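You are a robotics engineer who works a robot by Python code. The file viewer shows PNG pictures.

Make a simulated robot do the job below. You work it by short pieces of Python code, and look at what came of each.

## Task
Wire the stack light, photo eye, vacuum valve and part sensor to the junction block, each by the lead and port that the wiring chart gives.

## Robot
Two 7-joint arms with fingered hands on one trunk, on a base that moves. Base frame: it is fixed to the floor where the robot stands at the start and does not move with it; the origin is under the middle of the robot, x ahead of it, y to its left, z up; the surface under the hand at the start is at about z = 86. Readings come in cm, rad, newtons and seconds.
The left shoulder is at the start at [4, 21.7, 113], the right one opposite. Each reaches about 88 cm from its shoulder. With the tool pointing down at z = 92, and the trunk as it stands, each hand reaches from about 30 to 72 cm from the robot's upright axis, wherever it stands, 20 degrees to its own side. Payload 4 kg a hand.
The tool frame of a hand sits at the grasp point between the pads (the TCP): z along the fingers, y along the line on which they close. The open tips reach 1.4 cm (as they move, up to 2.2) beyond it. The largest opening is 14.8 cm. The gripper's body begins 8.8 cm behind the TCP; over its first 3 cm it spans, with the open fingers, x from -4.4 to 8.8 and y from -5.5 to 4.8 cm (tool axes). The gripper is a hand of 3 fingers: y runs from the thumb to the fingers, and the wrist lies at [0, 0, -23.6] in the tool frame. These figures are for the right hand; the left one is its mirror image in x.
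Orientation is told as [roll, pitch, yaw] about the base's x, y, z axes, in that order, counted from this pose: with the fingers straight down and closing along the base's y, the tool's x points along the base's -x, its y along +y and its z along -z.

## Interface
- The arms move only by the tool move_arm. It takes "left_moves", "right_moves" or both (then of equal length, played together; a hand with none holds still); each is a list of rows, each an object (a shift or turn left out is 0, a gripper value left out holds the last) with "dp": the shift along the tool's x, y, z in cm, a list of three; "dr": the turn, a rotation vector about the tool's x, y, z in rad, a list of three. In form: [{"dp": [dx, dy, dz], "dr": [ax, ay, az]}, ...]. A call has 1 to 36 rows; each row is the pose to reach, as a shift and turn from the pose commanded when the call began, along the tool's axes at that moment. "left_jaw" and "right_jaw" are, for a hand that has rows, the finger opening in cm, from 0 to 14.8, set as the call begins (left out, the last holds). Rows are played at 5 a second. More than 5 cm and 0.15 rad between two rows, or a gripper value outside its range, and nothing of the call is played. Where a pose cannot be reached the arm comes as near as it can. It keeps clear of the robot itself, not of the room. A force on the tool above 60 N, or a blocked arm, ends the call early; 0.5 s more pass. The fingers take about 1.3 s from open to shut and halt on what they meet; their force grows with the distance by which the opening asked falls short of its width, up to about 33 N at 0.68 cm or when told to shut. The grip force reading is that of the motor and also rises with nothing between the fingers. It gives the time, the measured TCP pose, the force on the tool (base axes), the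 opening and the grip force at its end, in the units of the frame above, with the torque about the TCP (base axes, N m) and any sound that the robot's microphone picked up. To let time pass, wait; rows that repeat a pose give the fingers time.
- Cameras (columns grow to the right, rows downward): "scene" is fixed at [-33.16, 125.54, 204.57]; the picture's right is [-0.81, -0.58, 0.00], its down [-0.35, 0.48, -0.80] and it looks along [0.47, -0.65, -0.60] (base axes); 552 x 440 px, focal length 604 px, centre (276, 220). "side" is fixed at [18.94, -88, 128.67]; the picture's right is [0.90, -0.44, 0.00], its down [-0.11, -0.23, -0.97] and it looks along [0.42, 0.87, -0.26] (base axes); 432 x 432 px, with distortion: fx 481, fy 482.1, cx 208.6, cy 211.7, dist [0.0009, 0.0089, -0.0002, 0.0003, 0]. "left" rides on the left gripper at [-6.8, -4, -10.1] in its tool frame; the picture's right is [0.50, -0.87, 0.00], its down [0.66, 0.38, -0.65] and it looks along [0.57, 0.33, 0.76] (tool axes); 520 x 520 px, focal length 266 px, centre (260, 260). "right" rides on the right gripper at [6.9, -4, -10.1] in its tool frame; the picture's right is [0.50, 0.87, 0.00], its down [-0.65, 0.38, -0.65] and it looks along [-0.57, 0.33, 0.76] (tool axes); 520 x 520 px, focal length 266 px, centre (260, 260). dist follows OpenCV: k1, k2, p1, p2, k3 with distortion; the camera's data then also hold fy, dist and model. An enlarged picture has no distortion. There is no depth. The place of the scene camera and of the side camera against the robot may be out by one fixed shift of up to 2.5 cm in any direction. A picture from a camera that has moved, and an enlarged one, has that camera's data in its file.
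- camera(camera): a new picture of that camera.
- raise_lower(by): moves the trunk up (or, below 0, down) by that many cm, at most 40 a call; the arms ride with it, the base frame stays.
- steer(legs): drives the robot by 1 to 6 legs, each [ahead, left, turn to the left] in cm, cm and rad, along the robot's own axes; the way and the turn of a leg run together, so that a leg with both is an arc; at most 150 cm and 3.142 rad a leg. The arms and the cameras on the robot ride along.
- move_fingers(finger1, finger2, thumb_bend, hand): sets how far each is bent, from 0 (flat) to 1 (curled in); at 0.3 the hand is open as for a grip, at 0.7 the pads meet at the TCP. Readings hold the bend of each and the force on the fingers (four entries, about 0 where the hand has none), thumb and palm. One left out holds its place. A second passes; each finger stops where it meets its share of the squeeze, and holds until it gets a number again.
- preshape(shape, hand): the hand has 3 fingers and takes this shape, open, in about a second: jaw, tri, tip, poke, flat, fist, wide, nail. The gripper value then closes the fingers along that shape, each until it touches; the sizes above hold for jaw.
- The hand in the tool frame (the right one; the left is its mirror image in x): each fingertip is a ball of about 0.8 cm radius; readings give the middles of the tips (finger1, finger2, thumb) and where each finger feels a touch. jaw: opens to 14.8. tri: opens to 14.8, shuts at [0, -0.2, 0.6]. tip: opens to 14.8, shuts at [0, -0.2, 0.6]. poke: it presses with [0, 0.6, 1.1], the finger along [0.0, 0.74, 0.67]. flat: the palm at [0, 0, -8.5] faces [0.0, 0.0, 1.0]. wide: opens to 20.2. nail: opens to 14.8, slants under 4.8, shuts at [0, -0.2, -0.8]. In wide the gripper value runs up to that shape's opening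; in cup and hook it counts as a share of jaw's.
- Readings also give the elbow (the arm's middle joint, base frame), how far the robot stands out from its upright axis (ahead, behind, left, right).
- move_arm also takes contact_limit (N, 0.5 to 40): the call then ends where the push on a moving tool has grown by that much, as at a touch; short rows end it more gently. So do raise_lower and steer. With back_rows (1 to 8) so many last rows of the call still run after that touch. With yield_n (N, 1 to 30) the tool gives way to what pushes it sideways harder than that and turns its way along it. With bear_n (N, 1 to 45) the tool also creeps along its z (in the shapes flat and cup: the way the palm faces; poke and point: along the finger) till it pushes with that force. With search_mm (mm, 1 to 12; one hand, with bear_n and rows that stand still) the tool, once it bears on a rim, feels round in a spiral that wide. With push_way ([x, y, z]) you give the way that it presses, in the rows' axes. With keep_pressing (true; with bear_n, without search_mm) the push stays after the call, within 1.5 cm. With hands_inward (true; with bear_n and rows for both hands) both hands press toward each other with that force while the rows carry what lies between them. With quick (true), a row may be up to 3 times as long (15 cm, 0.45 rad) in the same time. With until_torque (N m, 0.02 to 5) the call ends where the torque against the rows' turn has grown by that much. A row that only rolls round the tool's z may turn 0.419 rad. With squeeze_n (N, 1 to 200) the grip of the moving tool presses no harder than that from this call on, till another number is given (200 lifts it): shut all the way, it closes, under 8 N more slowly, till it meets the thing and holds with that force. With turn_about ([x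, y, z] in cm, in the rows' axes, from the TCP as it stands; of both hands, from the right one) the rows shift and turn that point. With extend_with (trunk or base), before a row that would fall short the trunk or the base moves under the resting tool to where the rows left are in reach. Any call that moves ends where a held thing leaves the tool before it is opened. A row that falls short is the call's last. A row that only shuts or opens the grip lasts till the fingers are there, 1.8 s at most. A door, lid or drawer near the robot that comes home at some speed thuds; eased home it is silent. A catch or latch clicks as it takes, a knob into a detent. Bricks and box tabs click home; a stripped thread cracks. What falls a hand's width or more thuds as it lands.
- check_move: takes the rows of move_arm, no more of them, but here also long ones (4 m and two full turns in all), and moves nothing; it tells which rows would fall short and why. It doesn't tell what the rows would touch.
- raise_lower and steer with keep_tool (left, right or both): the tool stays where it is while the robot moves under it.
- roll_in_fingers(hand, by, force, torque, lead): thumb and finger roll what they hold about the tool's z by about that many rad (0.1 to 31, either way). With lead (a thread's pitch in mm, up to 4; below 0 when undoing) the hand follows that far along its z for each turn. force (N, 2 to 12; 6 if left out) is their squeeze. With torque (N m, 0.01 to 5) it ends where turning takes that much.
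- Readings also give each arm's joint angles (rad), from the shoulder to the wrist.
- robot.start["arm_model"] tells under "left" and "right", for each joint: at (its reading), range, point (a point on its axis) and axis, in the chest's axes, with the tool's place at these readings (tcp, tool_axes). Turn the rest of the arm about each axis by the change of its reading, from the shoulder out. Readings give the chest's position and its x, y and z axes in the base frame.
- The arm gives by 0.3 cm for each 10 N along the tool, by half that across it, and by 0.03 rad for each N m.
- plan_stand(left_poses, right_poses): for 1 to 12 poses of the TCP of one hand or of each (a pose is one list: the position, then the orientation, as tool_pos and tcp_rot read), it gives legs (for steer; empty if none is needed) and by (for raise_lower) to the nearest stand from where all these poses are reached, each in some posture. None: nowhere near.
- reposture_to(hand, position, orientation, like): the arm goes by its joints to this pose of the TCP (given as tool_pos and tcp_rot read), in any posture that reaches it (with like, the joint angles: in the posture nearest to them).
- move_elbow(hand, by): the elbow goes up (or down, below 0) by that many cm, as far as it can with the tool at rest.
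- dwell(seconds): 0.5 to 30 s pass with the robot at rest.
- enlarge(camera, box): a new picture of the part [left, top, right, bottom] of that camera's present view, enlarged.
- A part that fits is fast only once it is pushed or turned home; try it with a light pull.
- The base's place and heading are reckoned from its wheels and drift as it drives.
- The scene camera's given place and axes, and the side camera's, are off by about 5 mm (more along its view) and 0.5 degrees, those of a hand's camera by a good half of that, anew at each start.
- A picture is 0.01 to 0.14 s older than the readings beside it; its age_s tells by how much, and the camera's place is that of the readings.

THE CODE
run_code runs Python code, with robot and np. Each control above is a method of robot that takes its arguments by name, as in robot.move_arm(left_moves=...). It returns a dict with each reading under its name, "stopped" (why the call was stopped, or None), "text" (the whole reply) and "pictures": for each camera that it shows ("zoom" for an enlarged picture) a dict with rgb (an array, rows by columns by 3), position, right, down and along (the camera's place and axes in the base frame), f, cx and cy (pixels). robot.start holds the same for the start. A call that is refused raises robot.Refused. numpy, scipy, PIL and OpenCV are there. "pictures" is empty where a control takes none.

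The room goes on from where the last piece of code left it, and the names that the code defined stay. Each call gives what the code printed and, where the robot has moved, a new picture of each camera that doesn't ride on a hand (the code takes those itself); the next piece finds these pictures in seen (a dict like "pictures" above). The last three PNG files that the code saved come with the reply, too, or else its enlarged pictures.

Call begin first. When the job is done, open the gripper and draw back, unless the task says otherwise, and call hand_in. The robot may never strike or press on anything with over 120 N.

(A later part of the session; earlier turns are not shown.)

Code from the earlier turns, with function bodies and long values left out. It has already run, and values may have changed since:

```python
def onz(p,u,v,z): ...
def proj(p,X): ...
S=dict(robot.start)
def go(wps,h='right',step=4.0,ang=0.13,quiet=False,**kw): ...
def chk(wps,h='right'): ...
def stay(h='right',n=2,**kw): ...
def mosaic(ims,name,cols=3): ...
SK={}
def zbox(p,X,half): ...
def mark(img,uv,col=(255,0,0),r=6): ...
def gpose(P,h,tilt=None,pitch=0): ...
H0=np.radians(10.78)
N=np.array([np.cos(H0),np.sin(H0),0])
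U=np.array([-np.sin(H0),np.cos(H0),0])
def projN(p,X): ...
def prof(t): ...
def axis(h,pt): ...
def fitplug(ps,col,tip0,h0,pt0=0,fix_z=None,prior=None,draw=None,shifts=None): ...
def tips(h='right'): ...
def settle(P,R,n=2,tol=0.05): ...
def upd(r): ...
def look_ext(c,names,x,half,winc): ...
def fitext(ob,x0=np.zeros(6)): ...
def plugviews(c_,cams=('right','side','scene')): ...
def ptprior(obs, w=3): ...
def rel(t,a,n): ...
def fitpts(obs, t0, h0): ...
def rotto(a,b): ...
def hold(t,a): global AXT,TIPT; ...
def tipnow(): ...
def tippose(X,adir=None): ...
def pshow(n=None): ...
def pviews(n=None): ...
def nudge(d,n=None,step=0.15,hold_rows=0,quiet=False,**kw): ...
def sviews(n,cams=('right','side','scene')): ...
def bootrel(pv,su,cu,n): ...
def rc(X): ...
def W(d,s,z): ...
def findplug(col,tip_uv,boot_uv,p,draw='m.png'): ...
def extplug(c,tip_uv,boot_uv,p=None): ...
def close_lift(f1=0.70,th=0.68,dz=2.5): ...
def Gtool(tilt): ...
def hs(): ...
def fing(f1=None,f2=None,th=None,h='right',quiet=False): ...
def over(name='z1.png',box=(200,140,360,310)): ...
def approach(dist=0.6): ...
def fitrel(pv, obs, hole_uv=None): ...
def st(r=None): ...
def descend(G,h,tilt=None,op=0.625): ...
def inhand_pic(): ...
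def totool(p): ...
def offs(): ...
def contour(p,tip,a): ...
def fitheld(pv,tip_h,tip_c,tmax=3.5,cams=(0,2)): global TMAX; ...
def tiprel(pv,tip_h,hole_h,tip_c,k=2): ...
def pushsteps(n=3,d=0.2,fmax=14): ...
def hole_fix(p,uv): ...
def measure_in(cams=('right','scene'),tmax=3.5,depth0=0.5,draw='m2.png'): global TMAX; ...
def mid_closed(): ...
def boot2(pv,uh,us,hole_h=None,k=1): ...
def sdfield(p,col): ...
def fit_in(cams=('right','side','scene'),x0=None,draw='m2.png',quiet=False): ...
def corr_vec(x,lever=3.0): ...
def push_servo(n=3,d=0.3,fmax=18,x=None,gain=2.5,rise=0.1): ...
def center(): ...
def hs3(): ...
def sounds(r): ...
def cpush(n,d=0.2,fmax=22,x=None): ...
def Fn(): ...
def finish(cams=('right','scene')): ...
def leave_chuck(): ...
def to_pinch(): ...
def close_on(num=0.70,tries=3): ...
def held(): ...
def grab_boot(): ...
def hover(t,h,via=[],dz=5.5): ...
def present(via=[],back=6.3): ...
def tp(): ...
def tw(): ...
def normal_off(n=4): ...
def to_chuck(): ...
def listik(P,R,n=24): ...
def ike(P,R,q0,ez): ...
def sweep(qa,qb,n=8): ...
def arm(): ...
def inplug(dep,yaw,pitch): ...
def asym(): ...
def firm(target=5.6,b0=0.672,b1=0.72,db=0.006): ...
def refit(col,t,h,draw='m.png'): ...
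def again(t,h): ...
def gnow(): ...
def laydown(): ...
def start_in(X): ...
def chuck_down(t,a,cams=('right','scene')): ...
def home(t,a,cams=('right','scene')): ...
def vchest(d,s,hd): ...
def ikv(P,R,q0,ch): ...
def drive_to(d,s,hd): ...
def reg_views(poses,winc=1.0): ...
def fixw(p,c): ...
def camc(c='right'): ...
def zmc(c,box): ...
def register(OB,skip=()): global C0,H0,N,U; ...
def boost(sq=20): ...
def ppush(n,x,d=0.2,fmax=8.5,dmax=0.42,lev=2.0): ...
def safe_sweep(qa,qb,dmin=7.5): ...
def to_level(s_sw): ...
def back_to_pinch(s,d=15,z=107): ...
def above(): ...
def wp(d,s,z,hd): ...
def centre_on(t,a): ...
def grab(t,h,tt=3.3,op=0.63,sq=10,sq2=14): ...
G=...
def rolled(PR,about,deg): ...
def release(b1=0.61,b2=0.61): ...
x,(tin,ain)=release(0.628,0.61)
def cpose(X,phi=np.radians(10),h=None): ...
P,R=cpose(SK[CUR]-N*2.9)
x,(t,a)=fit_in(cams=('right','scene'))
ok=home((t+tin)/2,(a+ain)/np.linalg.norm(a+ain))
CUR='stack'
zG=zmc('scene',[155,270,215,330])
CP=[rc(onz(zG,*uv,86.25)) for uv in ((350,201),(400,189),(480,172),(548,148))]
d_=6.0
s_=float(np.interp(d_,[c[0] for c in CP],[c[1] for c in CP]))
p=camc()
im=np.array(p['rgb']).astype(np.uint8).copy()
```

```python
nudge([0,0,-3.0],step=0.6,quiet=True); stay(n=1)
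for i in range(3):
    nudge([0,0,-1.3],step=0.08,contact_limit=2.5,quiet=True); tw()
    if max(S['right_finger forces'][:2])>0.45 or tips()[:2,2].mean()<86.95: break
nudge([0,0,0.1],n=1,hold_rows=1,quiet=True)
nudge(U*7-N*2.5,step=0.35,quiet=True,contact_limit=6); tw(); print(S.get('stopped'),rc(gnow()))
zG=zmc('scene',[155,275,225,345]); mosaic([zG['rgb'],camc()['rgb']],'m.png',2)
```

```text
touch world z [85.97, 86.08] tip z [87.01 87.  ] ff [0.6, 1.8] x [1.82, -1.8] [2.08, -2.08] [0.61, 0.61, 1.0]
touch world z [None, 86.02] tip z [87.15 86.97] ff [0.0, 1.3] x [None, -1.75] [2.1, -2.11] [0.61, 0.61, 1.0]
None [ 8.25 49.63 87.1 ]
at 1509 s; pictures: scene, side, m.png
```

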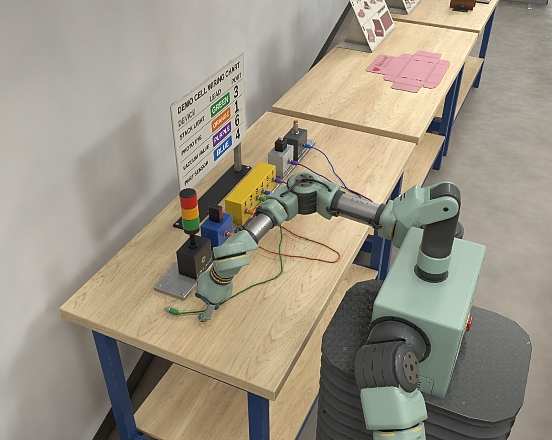

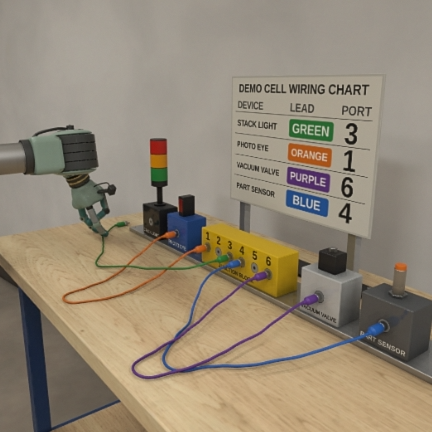

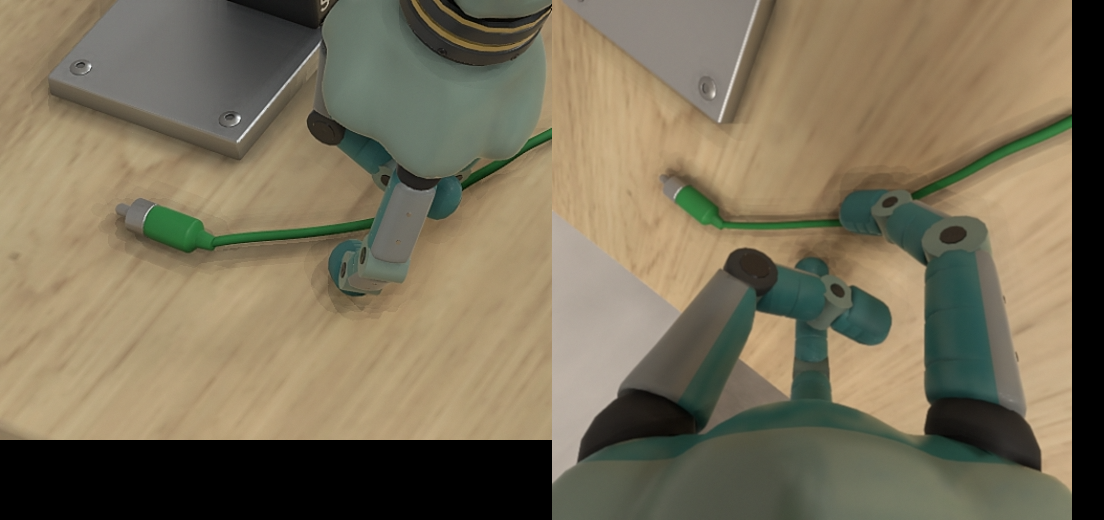

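```python
nudge(-U*0.8+np.array([0,0,0.1]),step=0.3,quiet=True); nudge([0,0,4.5],step=1.0,quiet=True); fing(0.52,0.52,quiet=True)
t,h=extplug('scene',(118,208),(214,242),zG); print(rc(t),np.degrees(h-H0))
t,h=hover(t,h); G=t-axis(h,0)*3.3
P,R=gpose(G,h); print('right tip',rc(P+R@[1.9,1.1,0.6]),'cam',rc(P+R@[6.9,-4,-10.1]))
```

```text
[-2.39 53.23 86.7 ] 0.33224324073879347
[1.665, 0.007, -1.681, 1.136, -2.299, 1.592, 0.698] [ 25.2   29.08 115.7 ] None
numpy/_core/fromnumeric.py:3860: RuntimeWarning: Mean of empty slice.
  return _methods._mean(a, axis=axis, dtype=dtype,
numpy/_core/_methods.py:144: RuntimeWarning: invalid value encountered in scalar divide
  ret = ret.dtype.type(ret / rcount)
fit tip [69.03 17.49 86.7 ] head -98.6 pitch 0.0 med res nan n [0]
score 0.159
Traceback (most recent call last):
  File "code219", line 3, in <module>
    t,h=hover(t,h); G=t-axis(h,0)*3.3
        ~~~~~^^^^^
  File "code109", line 7, in hover
    t,h,p=refit(COL,t,h,draw='m2.png'); print(rc(t),np.degrees(h)); return t,h
          ~~~~~^^^^^^^^^^^^^^^^^^^^^^^
  File "code143", line 21, in refit
    assert best[0]<0.09,'poor fit'
           ^^^^^^^^^^^^
AssertionError: poor fit
at 1515 s; pictures: scene, side, m2.png
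```

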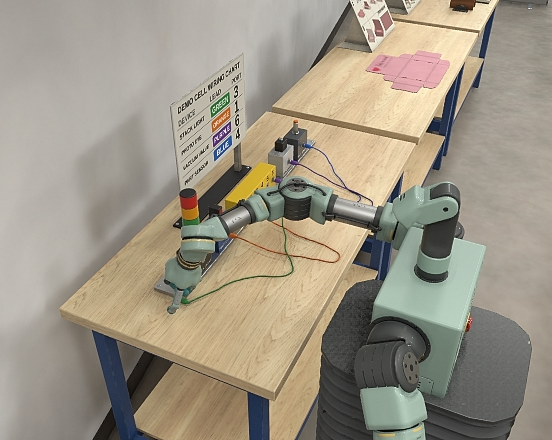

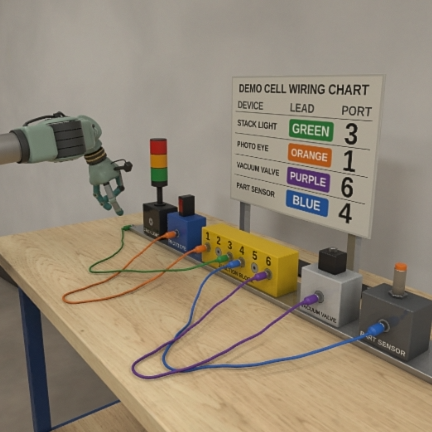

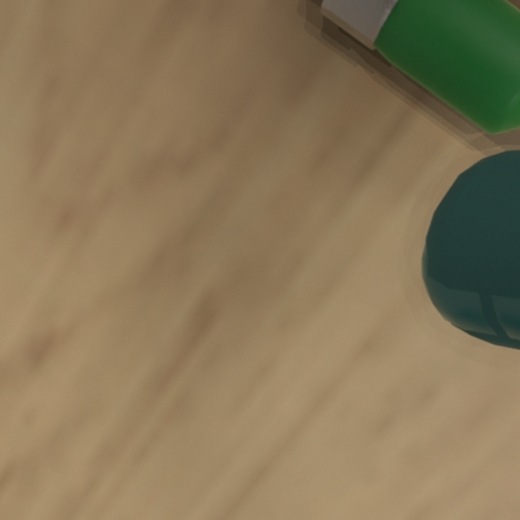

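```python
go([wp(12,56,97,0)],step=2.5,quiet=True); stay(n=1)
zG=zmc('scene',[155,275,215,335]); p=camc(); mosaic([zG['rgb'],p['rgb']],'m.png',2)
```

```text
at 1517 s; pictures: scene, side, m.png
```

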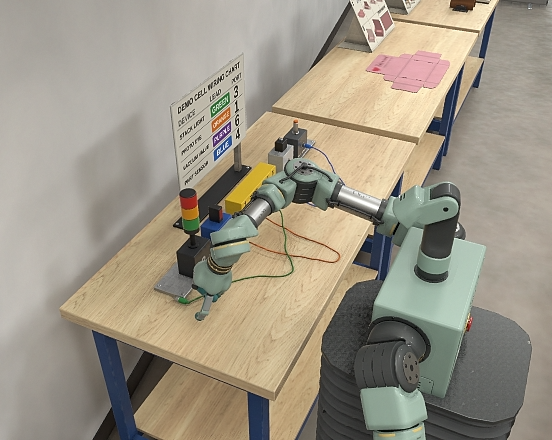

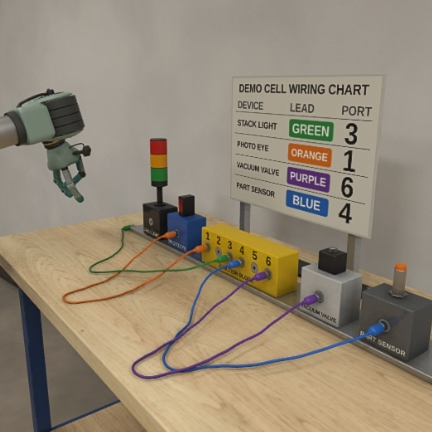

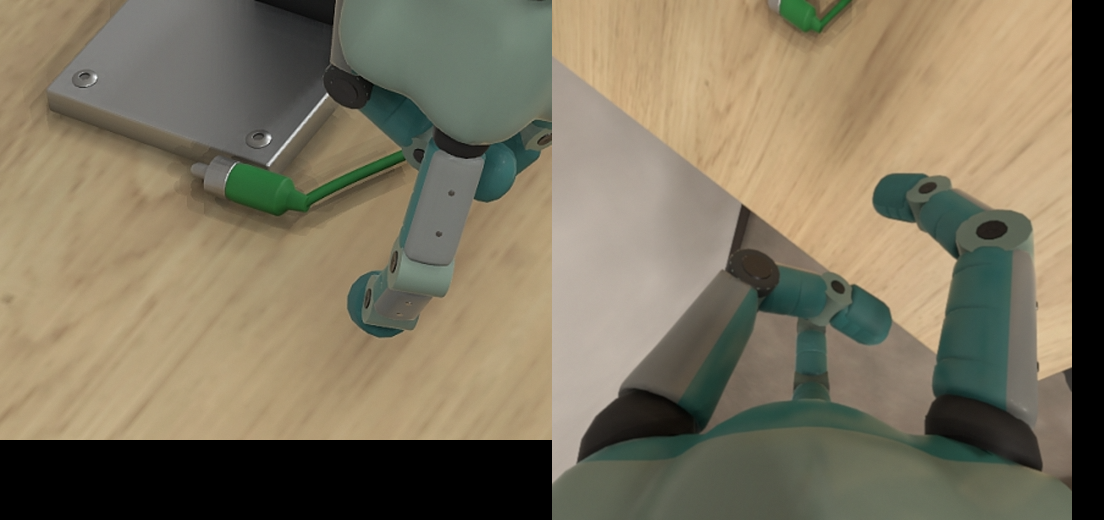

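```python
t,h=extplug('scene',(193,168),(307,204),zG); print(rc(t),np.degrees(h-H0))
print('cable',[np.round(rc(onz(zG,*uv,86.45)),1) for uv in ((330,190),(365,172),(400,158))])
t,h=hover(t,h)
p=camc(); mosaic([zmc('right',zbox(p,t-axis(h,0)*4,90))['rgb']],'m.png',1)
```

```text
[-2.37 48.89 86.7 ] 2.1174065660118297
cable [array([ 2.8, 47.5, 86.4]), array([ 3.5, 46.1, 86.4]), array([ 4.3, 44.9, 86.4])]
[1.672, 0.136, -1.689, 1.264, -2.281, 1.562, 0.682] [ 25.52  24.39 116.58] None
fit tip [60.87 45.22 86.7 ] head 12.5 pitch 0.0 med res 0.008 n [49]
score 0.028
[-2.37 49.06 86.7 ] 12.52805143103067
at 1519 s; pictures: scene, side, m2.png, m.png
```

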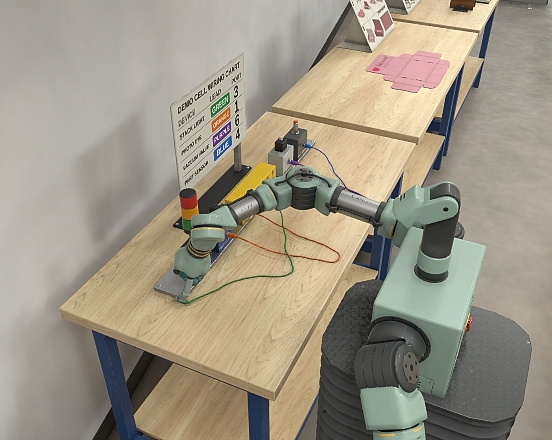

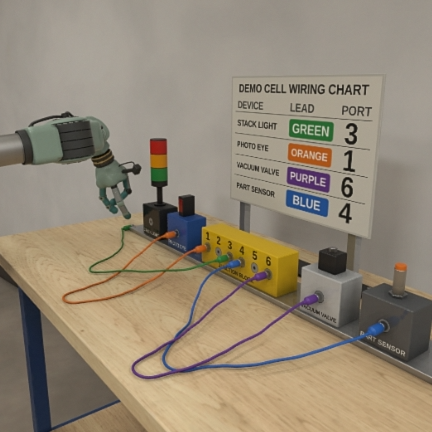

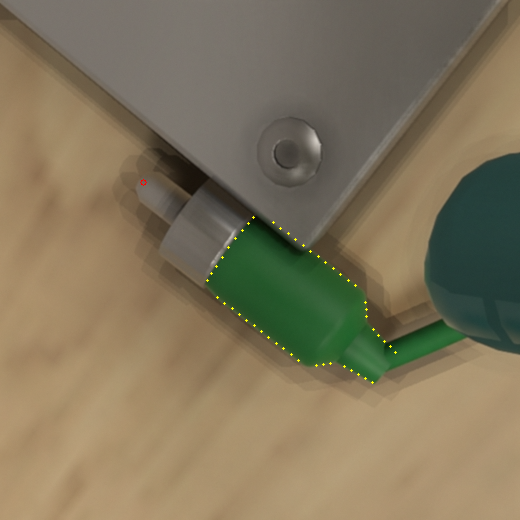

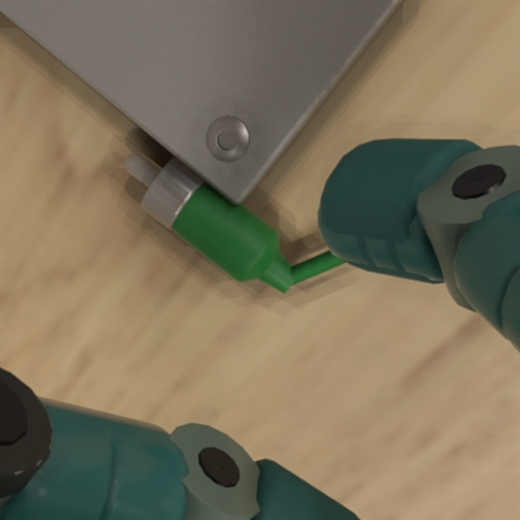

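```python
stay(n=1,squeeze_n=5)
G=t-axis(h,0)*3.72
fing(0.632,0.632,quiet=True)
go([gpose(G+[0,0,3],h)],step=1,quiet=True,contact_limit=4); print(S.get('stopped')); go([gpose(G+[0,0,1.6],h)],step=0.5,quiet=True,contact_limit=4); print(S.get('stopped')); stay(n=1)
for i in range(3):
    nudge([0,0,-1.6],step=0.08,contact_limit=2.5,quiet=True); tw()
    if max(S['right_finger forces'][:2])>0.45 or tips()[:2,2].mean()<86.95: break
print(np.round([rc(T) for T in tips()[:2]],2),S['right_finger forces'])
mosaic([v['rgb'] for v in plugviews(G+axis(h,0)*0.5)],'m.png',3)
```

```text
None
None
touch world z [86.1, 86.0] tip z [86.94 86.92] ff [0.7, 0.6] x [1.52, -1.5] [1.74, -1.87] [0.63, 0.63, 1.0]
[[ 1.49 47.31 86.94]
 [ 1.57 50.92 86.92]] [0.7, 0.6, 0.0, 0.0, 0.0, 0.0]
at 1530 s; pictures: scene, side, m.png
```

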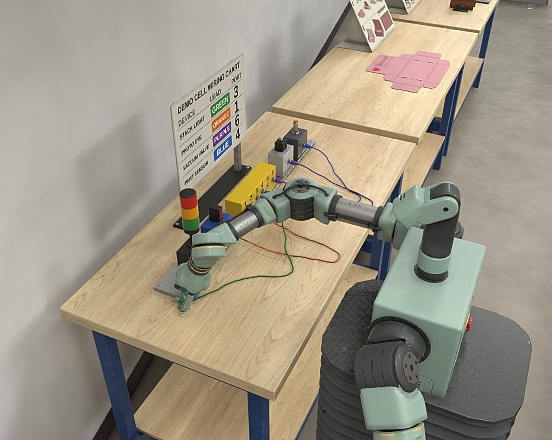

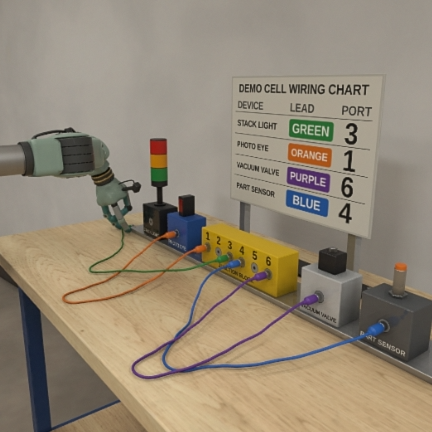

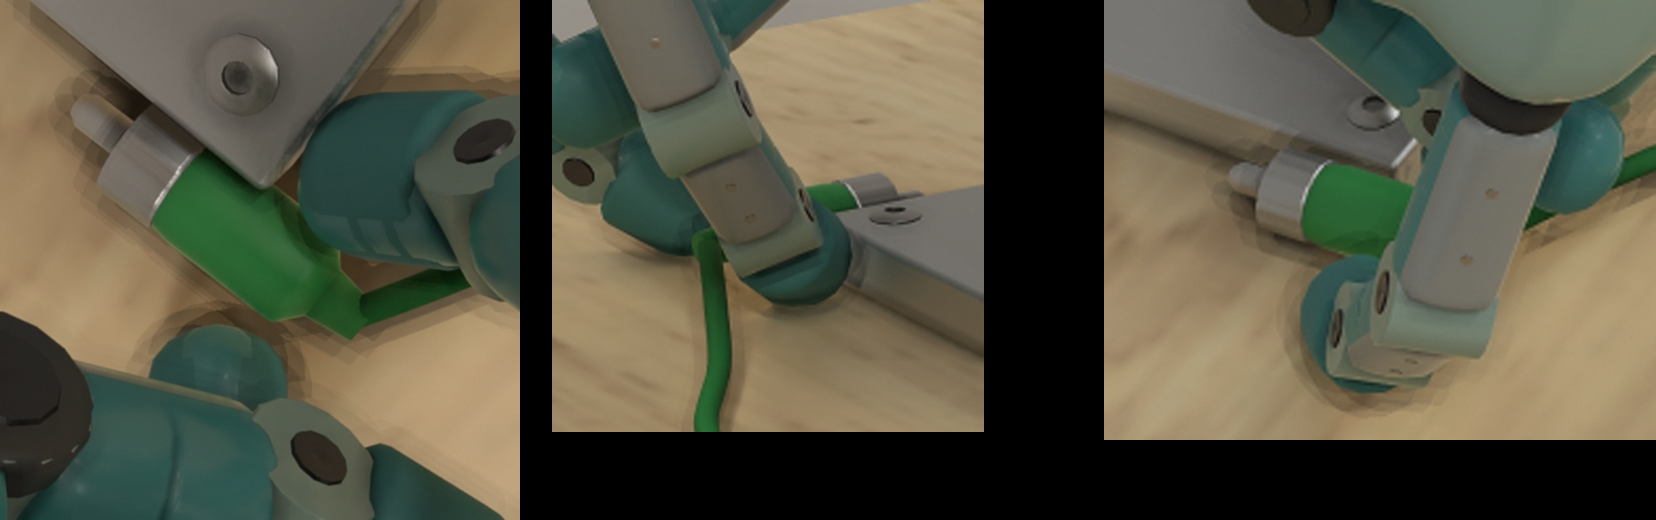

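```python
nudge(-N*0.1+np.array([0,0,0.05]),n=1,hold_rows=1,quiet=True)
stay(n=1,squeeze_n=8)
for i in range(3):
    fing(0.70,0.70,quiet=True); tw()
    if min(S['right_finger forces'][:2])>1.2: break
    nudge([0,0,0.03],n=1,quiet=True)
pv1=plugviews(G+axis(h,0)*0.5)
nudge(-N*4+U*0.6+np.array([0,0,0.3]),step=0.3,hold_rows=1,quiet=True); tw()
pv2=plugviews(gnow()+axis(h,0)*0.5); mosaic([v['rgb'] for v in pv1+pv2],'m.png',3)
```

```text
touch world z [86.68, 86.78] tip z [87.03 87.08] ff [3.1, 2.1] x [1.25, -0.78] [1.43, -1.35] [0.65, 0.66, 1.0]
touch world z [86.97, 87.02] tip z [87.19 87.26] ff [1.7, 1.7] x [0.91, -0.53] [1.55, -1.15] [0.64, 0.66, 1.0]
at 1536 s; pictures: scene, side, m.png
```

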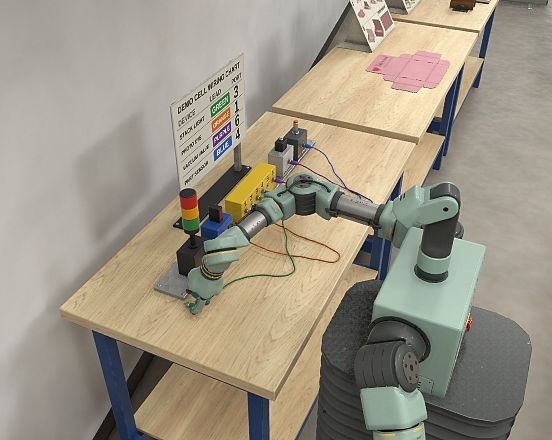

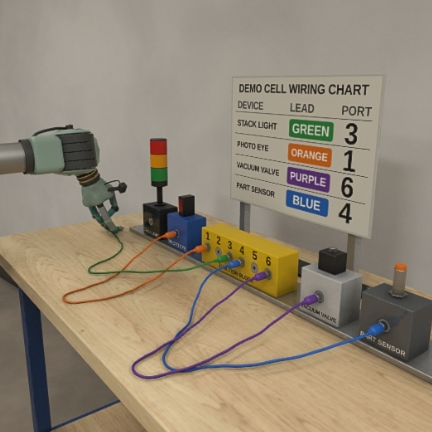

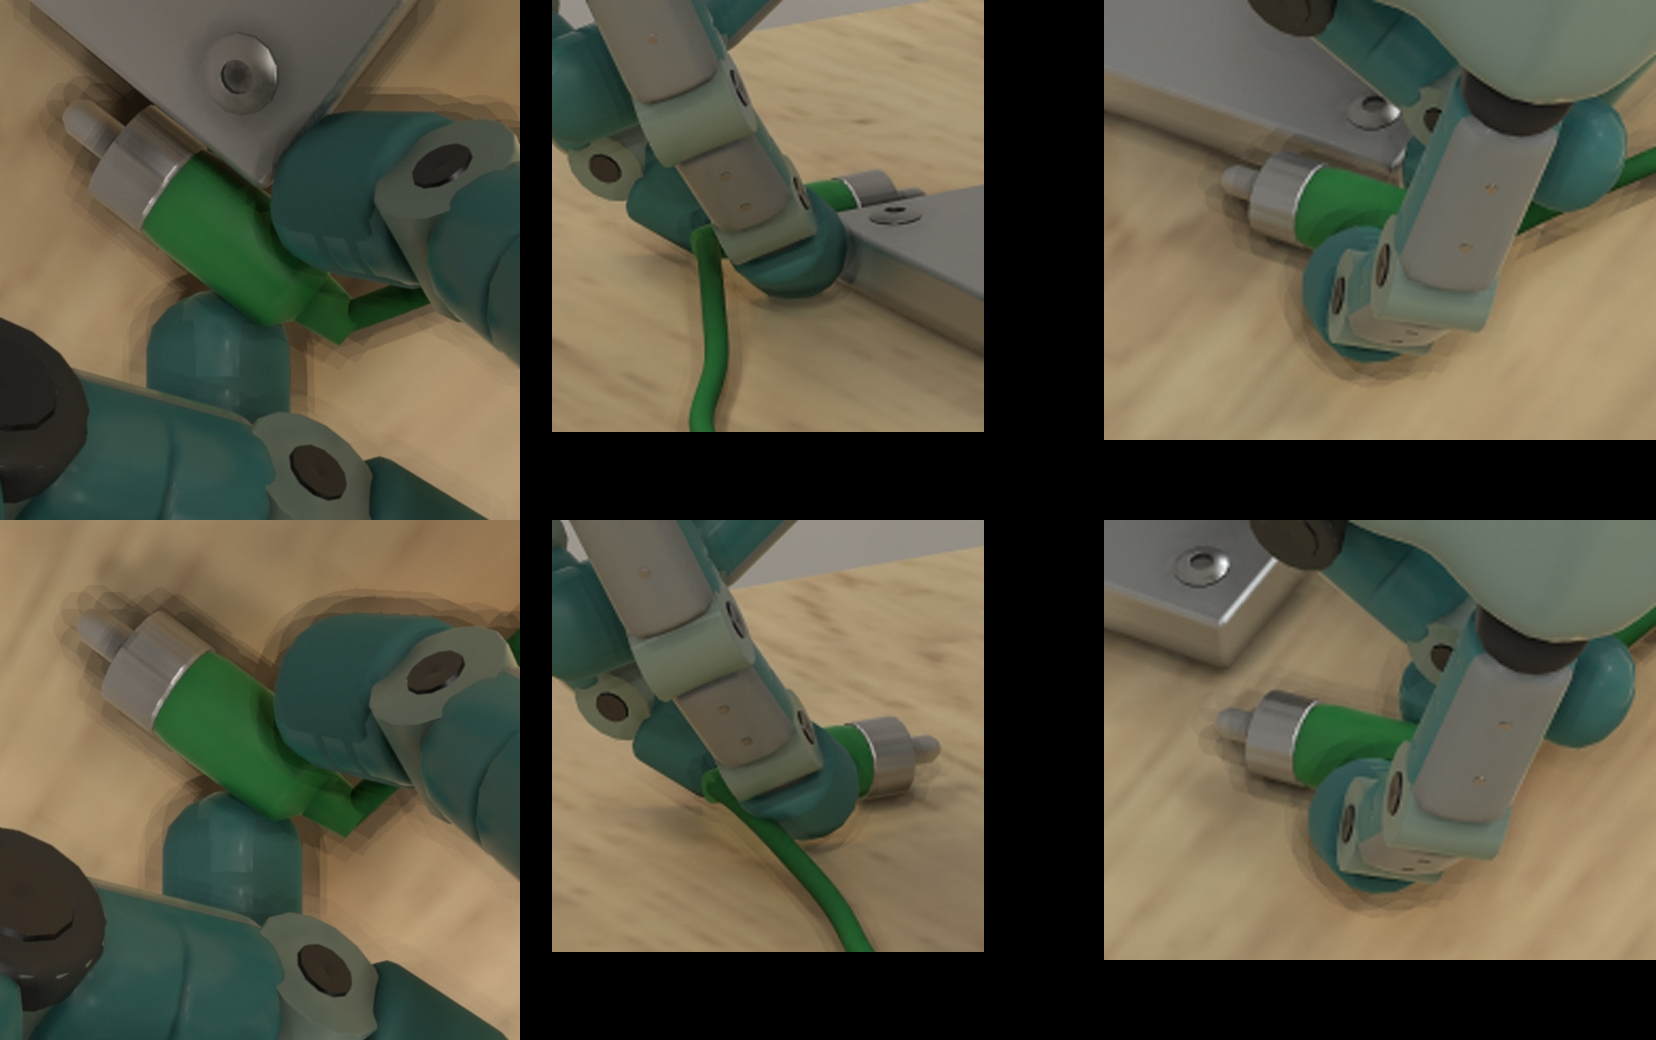

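```python
z_=gnow()[2]+0.15; print(rc(gnow()))
go([wp(6.5,51,z_,40),wp(9.5,52,z_,68)],step=0.6,ang=0.05,quiet=True); tw()
pv=plugviews(gnow()); mosaic([v['rgb'] for v in pv],'m.png',3)
```

```text
[ 5.3  49.54 87.33]
touch world z [87.14, 87.16] tip z [87.36 87.45] ff [1.7, 1.6] x [0.89, -0.52] [1.55, -1.15] [0.64, 0.66, 1.0]
at 1542 s; pictures: scene, side, m.png
```

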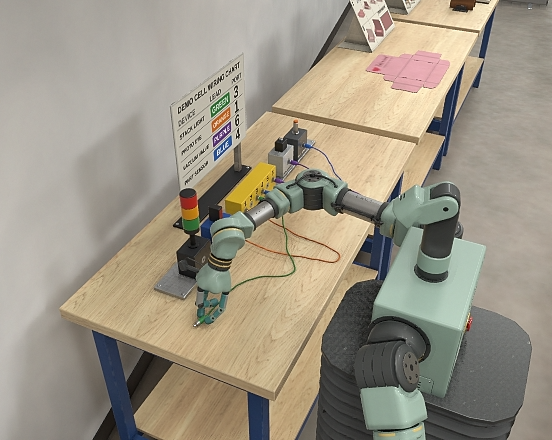

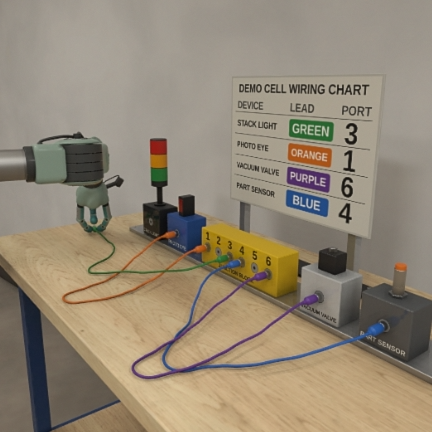

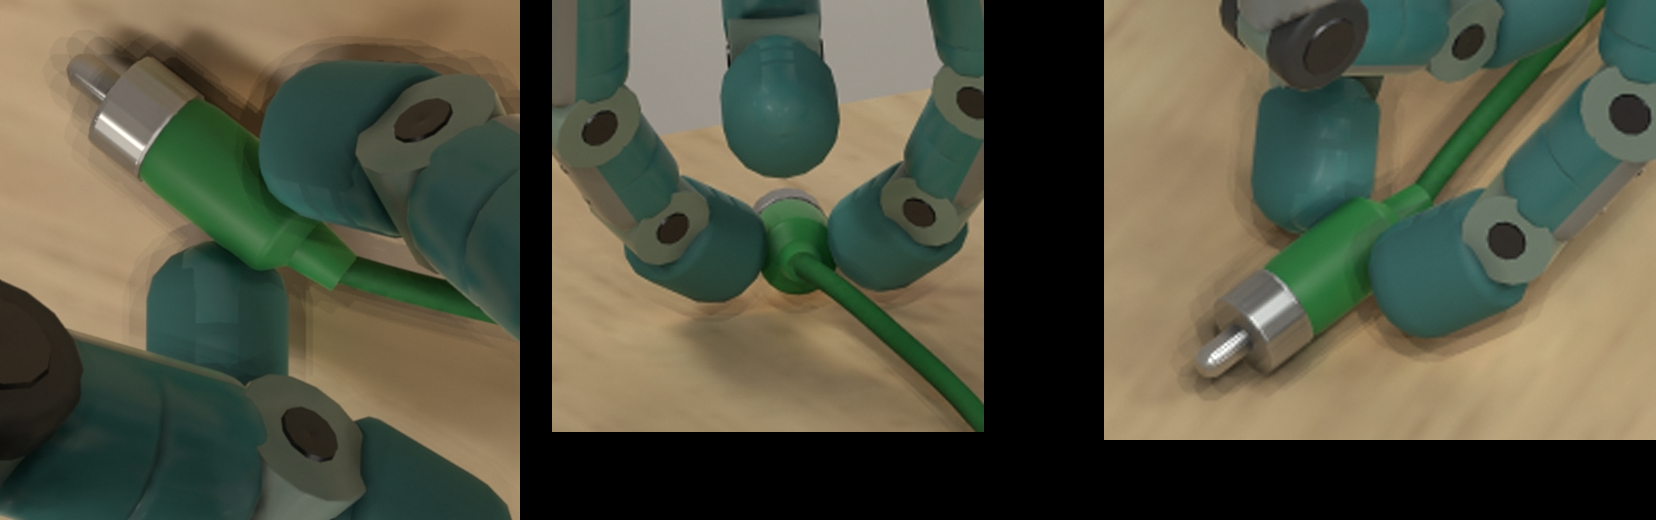

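```python
import inspect
print(rc(gnow()))
```

```text
[ 9.7  52.12 87.51]
at 1542 s; pictures: none, as the robot has not moved
```

```python
pv=plugviews(gnow()); mosaic([v['rgb'] for v in pv],'m.png',3)
mosaic([camc('right')['rgb'],camc('scene')['rgb'],camc('side')['rgb']],'m2.png',3)
```

```text
at 1542 s; pictures: m.png, m2.png
```

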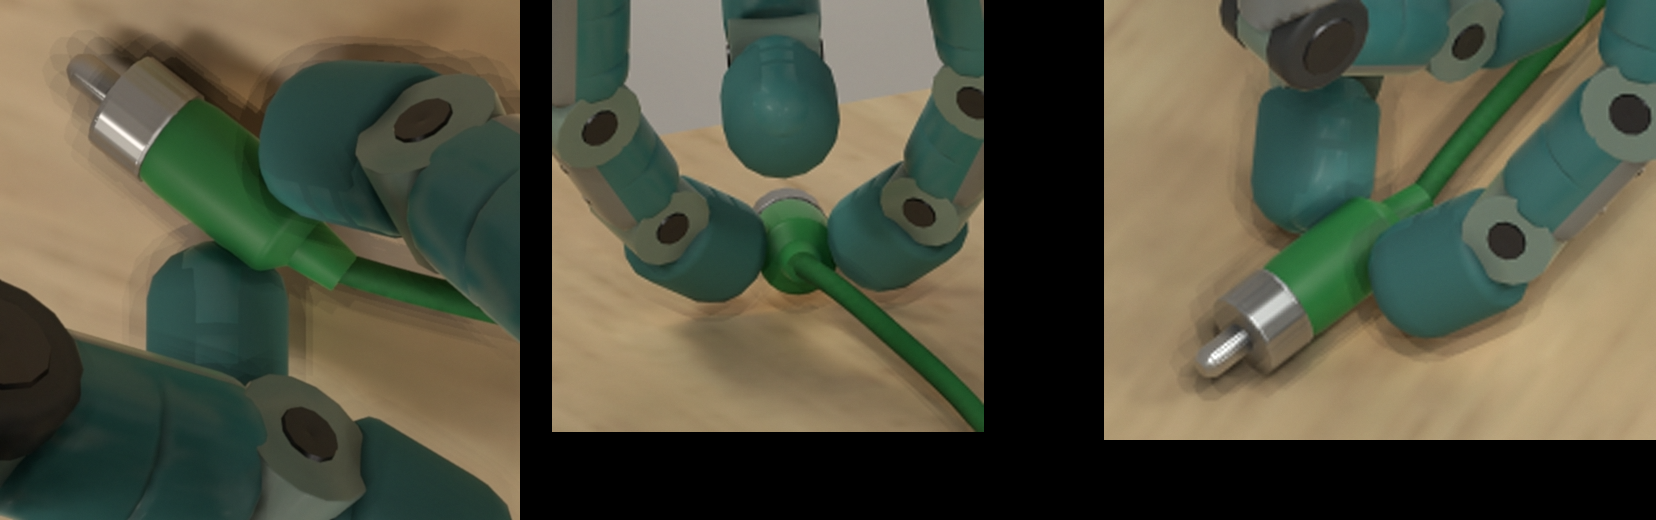

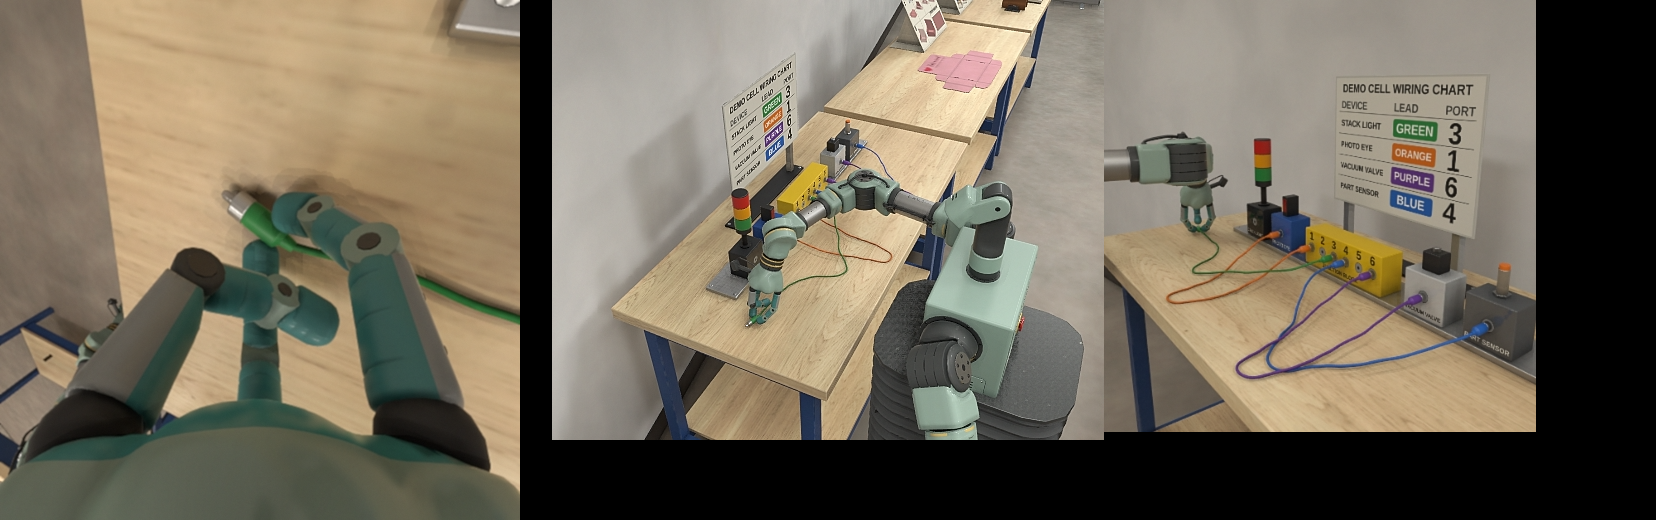

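```python
r=chk([wp(11,51,gnow()[2],90)])
go([wp(11,51,gnow()[2],90)],step=.6,ang=.05); tw(); arm()
pv=plugviews(gnow()); 
laydown()
pv2=plugviews(gnow()); mosaic([v['rgb'] for v in pv+pv2],'m.png',3)
```

```text
every row is in reach
right fingertips at the last pose, as now bent (base frame): [[49.0, 45.2, 87.3], [46.4, 44.7, 87.4], [48.1, 41.1, 90.8]]
right pos [47.43, 45.27, 88.46] rot [-0.418, -0.002, -2.961] F [-0.7, -0.3, 0.2] w 3.92 g 1.5 stop None t 1543.7
touch world z [87.18, 87.22] tip z [87.39 87.48] ff [1.6, 1.6] x [0.9, -0.54] [1.55, -1.15] [0.64, 0.66, 1.0]
q [1.564, 0.305, -1.655, 1.417, -1.733, 1.312, -0.878] elbow [ 26.4  18.4 112.1] wrist [ 11.4  42.1 110.1] F [-0.7, -0.3, 0.2] None
touch world z [86.94, 87.02] tip z [87.06 87.17] ff [1.9, 2.2] x [0.93, -0.5] [1.52, -1.15] [0.64, 0.66, 1.0]
no touch [0.0, 0.1]
at 1548 s; pictures: scene, side, m.png
```

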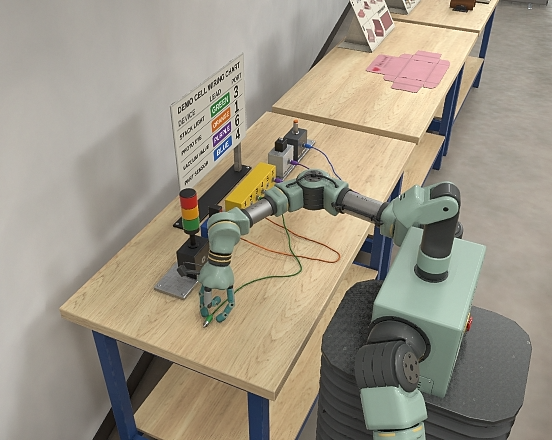

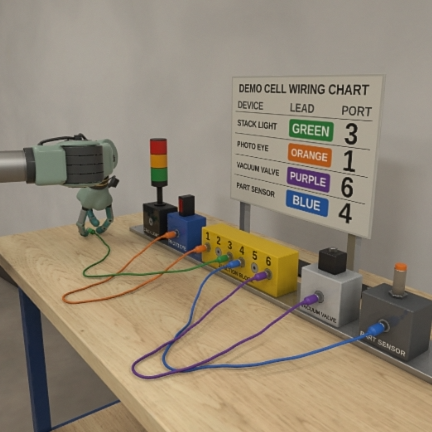

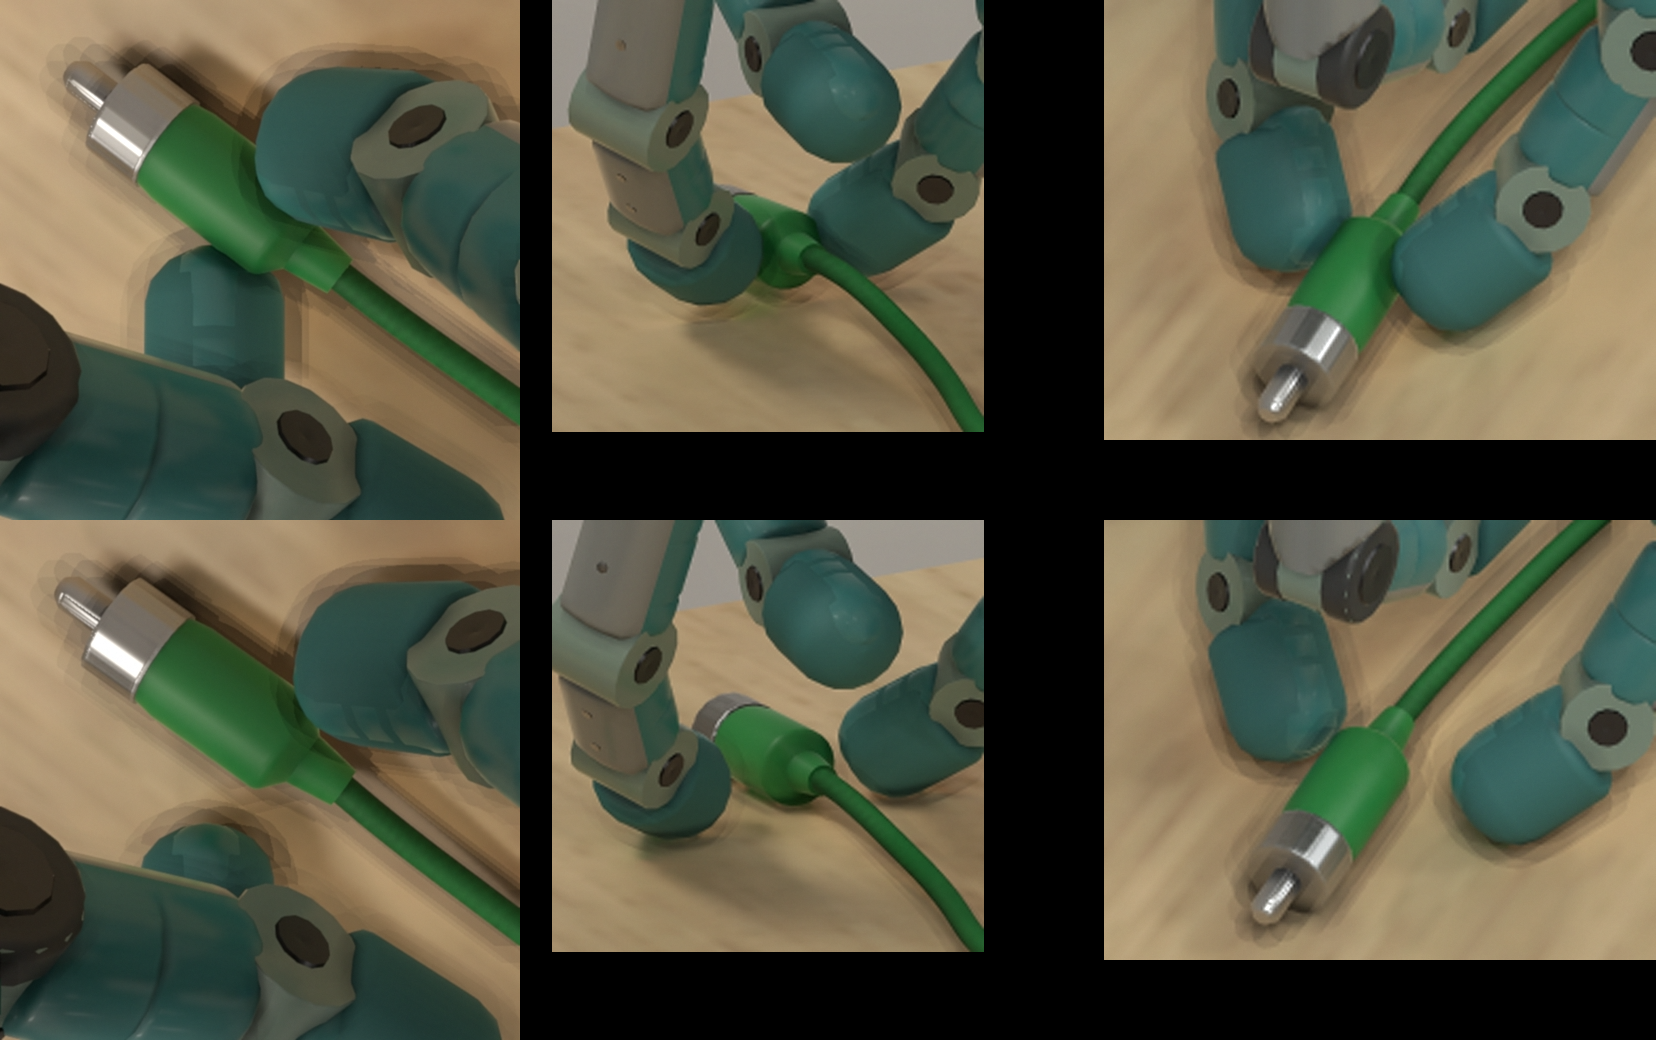

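```python
h=H0+np.radians(90); t=gnow()+axis(h,0)*3.8; t[2]=86.7
t,h=again(t,h)
```

```text
[1.642, 0.311, -1.63, 1.428, -1.696, 1.377, -0.899] [ 26.41  18.42 115.36] None
fit tip [46.96 48.49 86.7 ] head 102.6 pitch 0.0 med res 0.010 n [49]
score 0.020
[10.69 54.86 86.7 ] 102.58006958497194
at 1553 s; pictures: scene, side, m2.png
```

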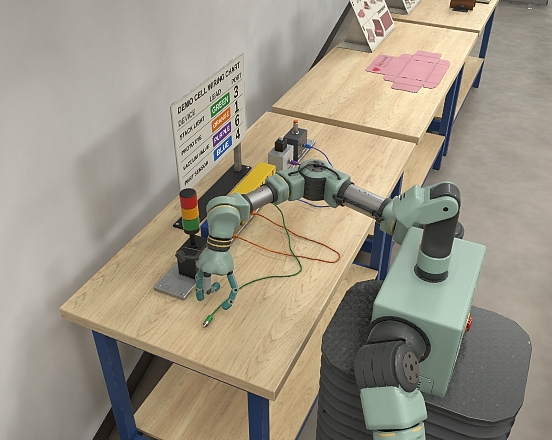

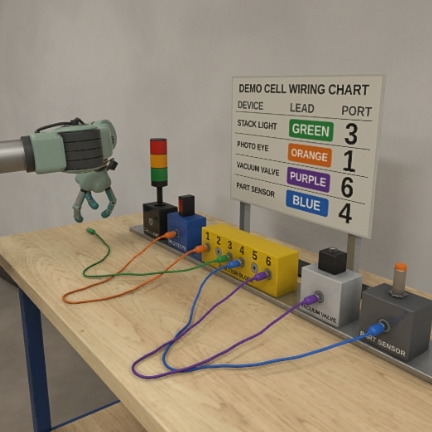

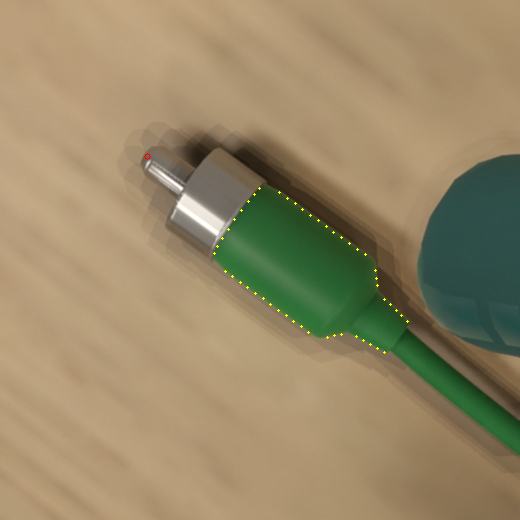

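```python
ok=grab(t,h,tt=3.2,sq2=13); print(ok); arm()
```

```text
touch world z [85.94, 85.99] tip z [86.88 86.87] ff [0.8, 1.9] x [1.29, -1.3] [1.66, -1.67] [0.64, 0.64, 0.99]
lat 0.08552134586985194 along -3.1059913576578952
no touch [0.1, 0.3]
touch world z [87.03, 86.85] tip z [87.09 87.06] ff [1.0, 0.6] x [0.54, -0.98] [1.15, -1.63] [0.66, 0.64, 1.0]
touch world z [86.52, 86.42] tip z [86.87 86.87] ff [1.5, 1.6] x [0.55, -1.02] [1.12, -1.65] [0.67, 0.64, 1.0]
touch world z [86.97, 86.39] tip z [87.16 86.89] ff [4.6, 8.8] x [0.27, -1.23] [0.91, -1.69] [0.68, 0.64, 1.0]
touch world z [88.05, 87.81] tip z [88.37 87.73] ff [2.3, 2.6] x [0.15, -1.17] [0.7, -1.81] [0.7, 0.62, 1.0]
touch below tip [ 0.25 -0.01] ff [2.6, 2.7] [[0.82, 0.63, 0.73], [-1.81, 0.97, 1.01]]
lost
asym -0.16 0.02 -0.01
False
q [1.574, 0.279, -1.653, 1.374, -1.707, 1.335, -0.953] elbow [ 25.9  19.3 112.8] wrist [ 10.8  42.8 110.7] F [0.3, -0.3, 0.1] None
at 1575 s; pictures: scene, side, m.png
```

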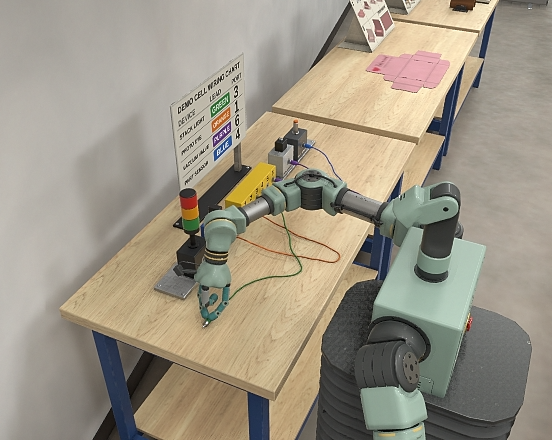

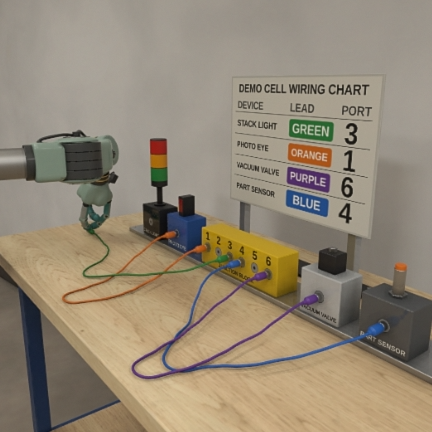

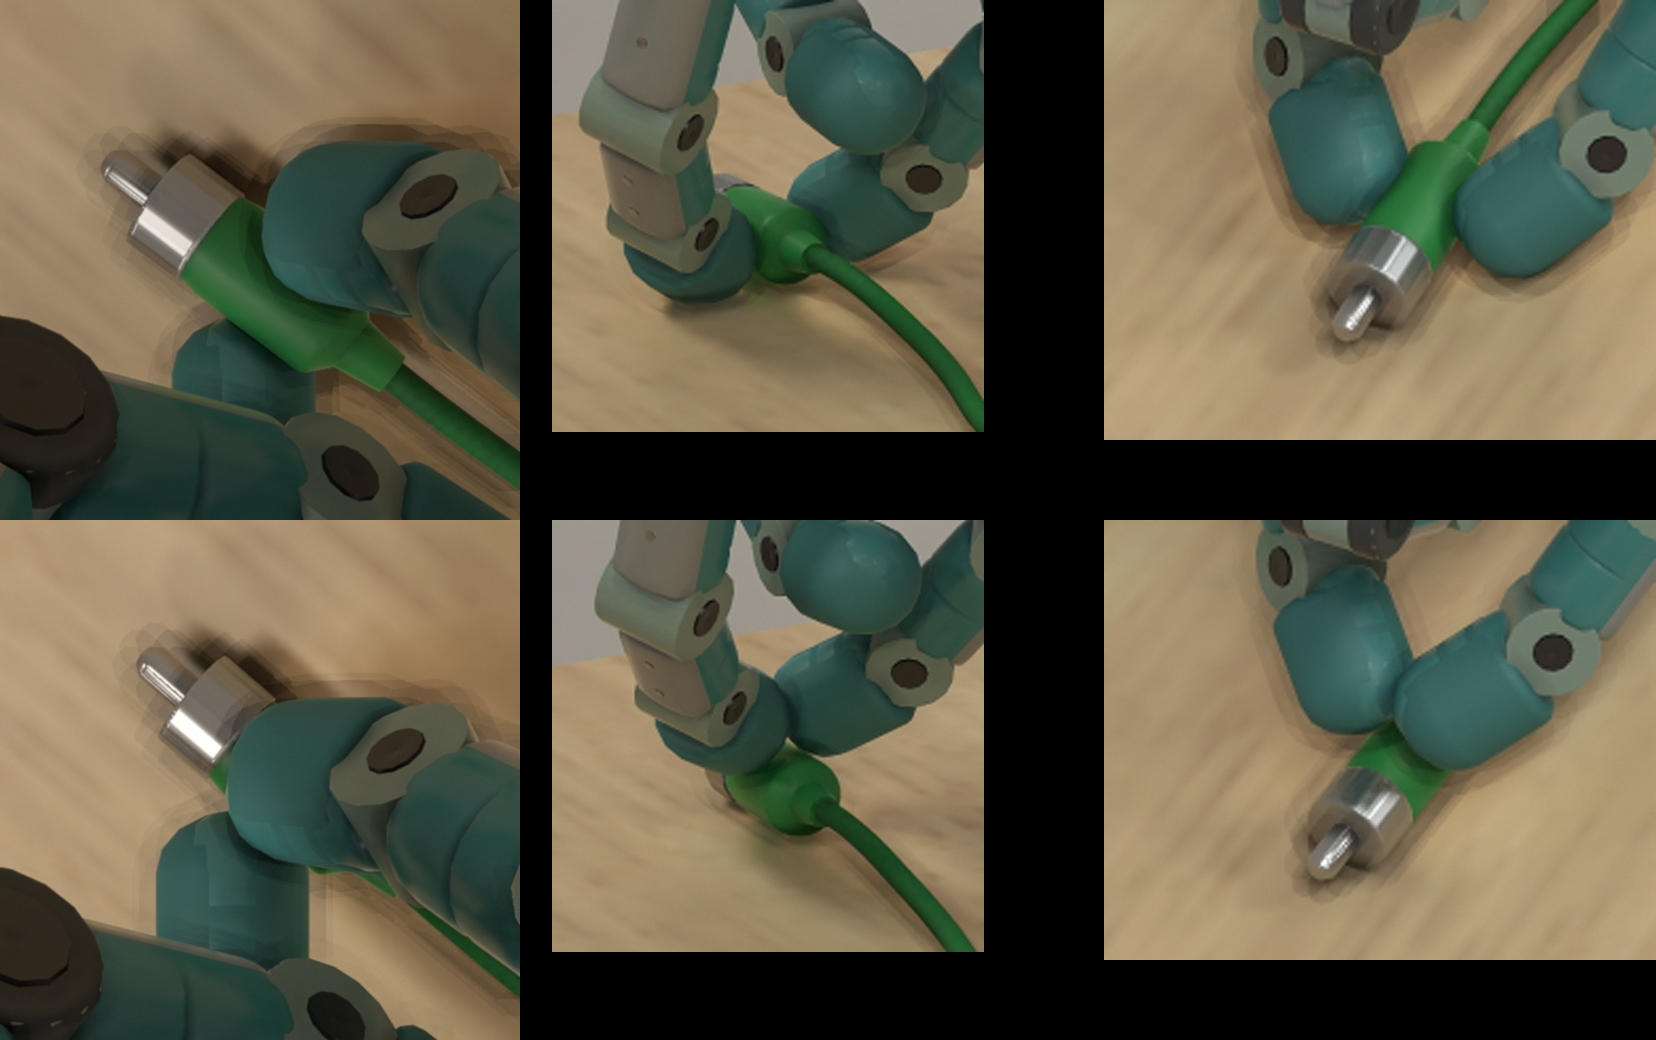

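```python
t,h=again(t,h)
print(S['right_fingertips'], tips())
```

```text
[1.641, 0.298, -1.632, 1.386, -1.672, 1.395, -0.965] [ 26.14  18.4  115.59] None
fit tip [47.   48.53 86.7 ] head 99.3 pitch 0.0 med res 0.010 n [49]
score 0.019
[10.64 54.89 86.7 ] 99.32287796791182
[[3.45, 2.01, 0.66], [-3.49, 1.99, 0.6], [-0.03, 2.76, -3.86]] [[51.47 44.48 91.62]
 [44.69 42.97 91.69]
 [48.62 41.25 95.45]]
at 1580 s; pictures: scene, side, m2.png
```

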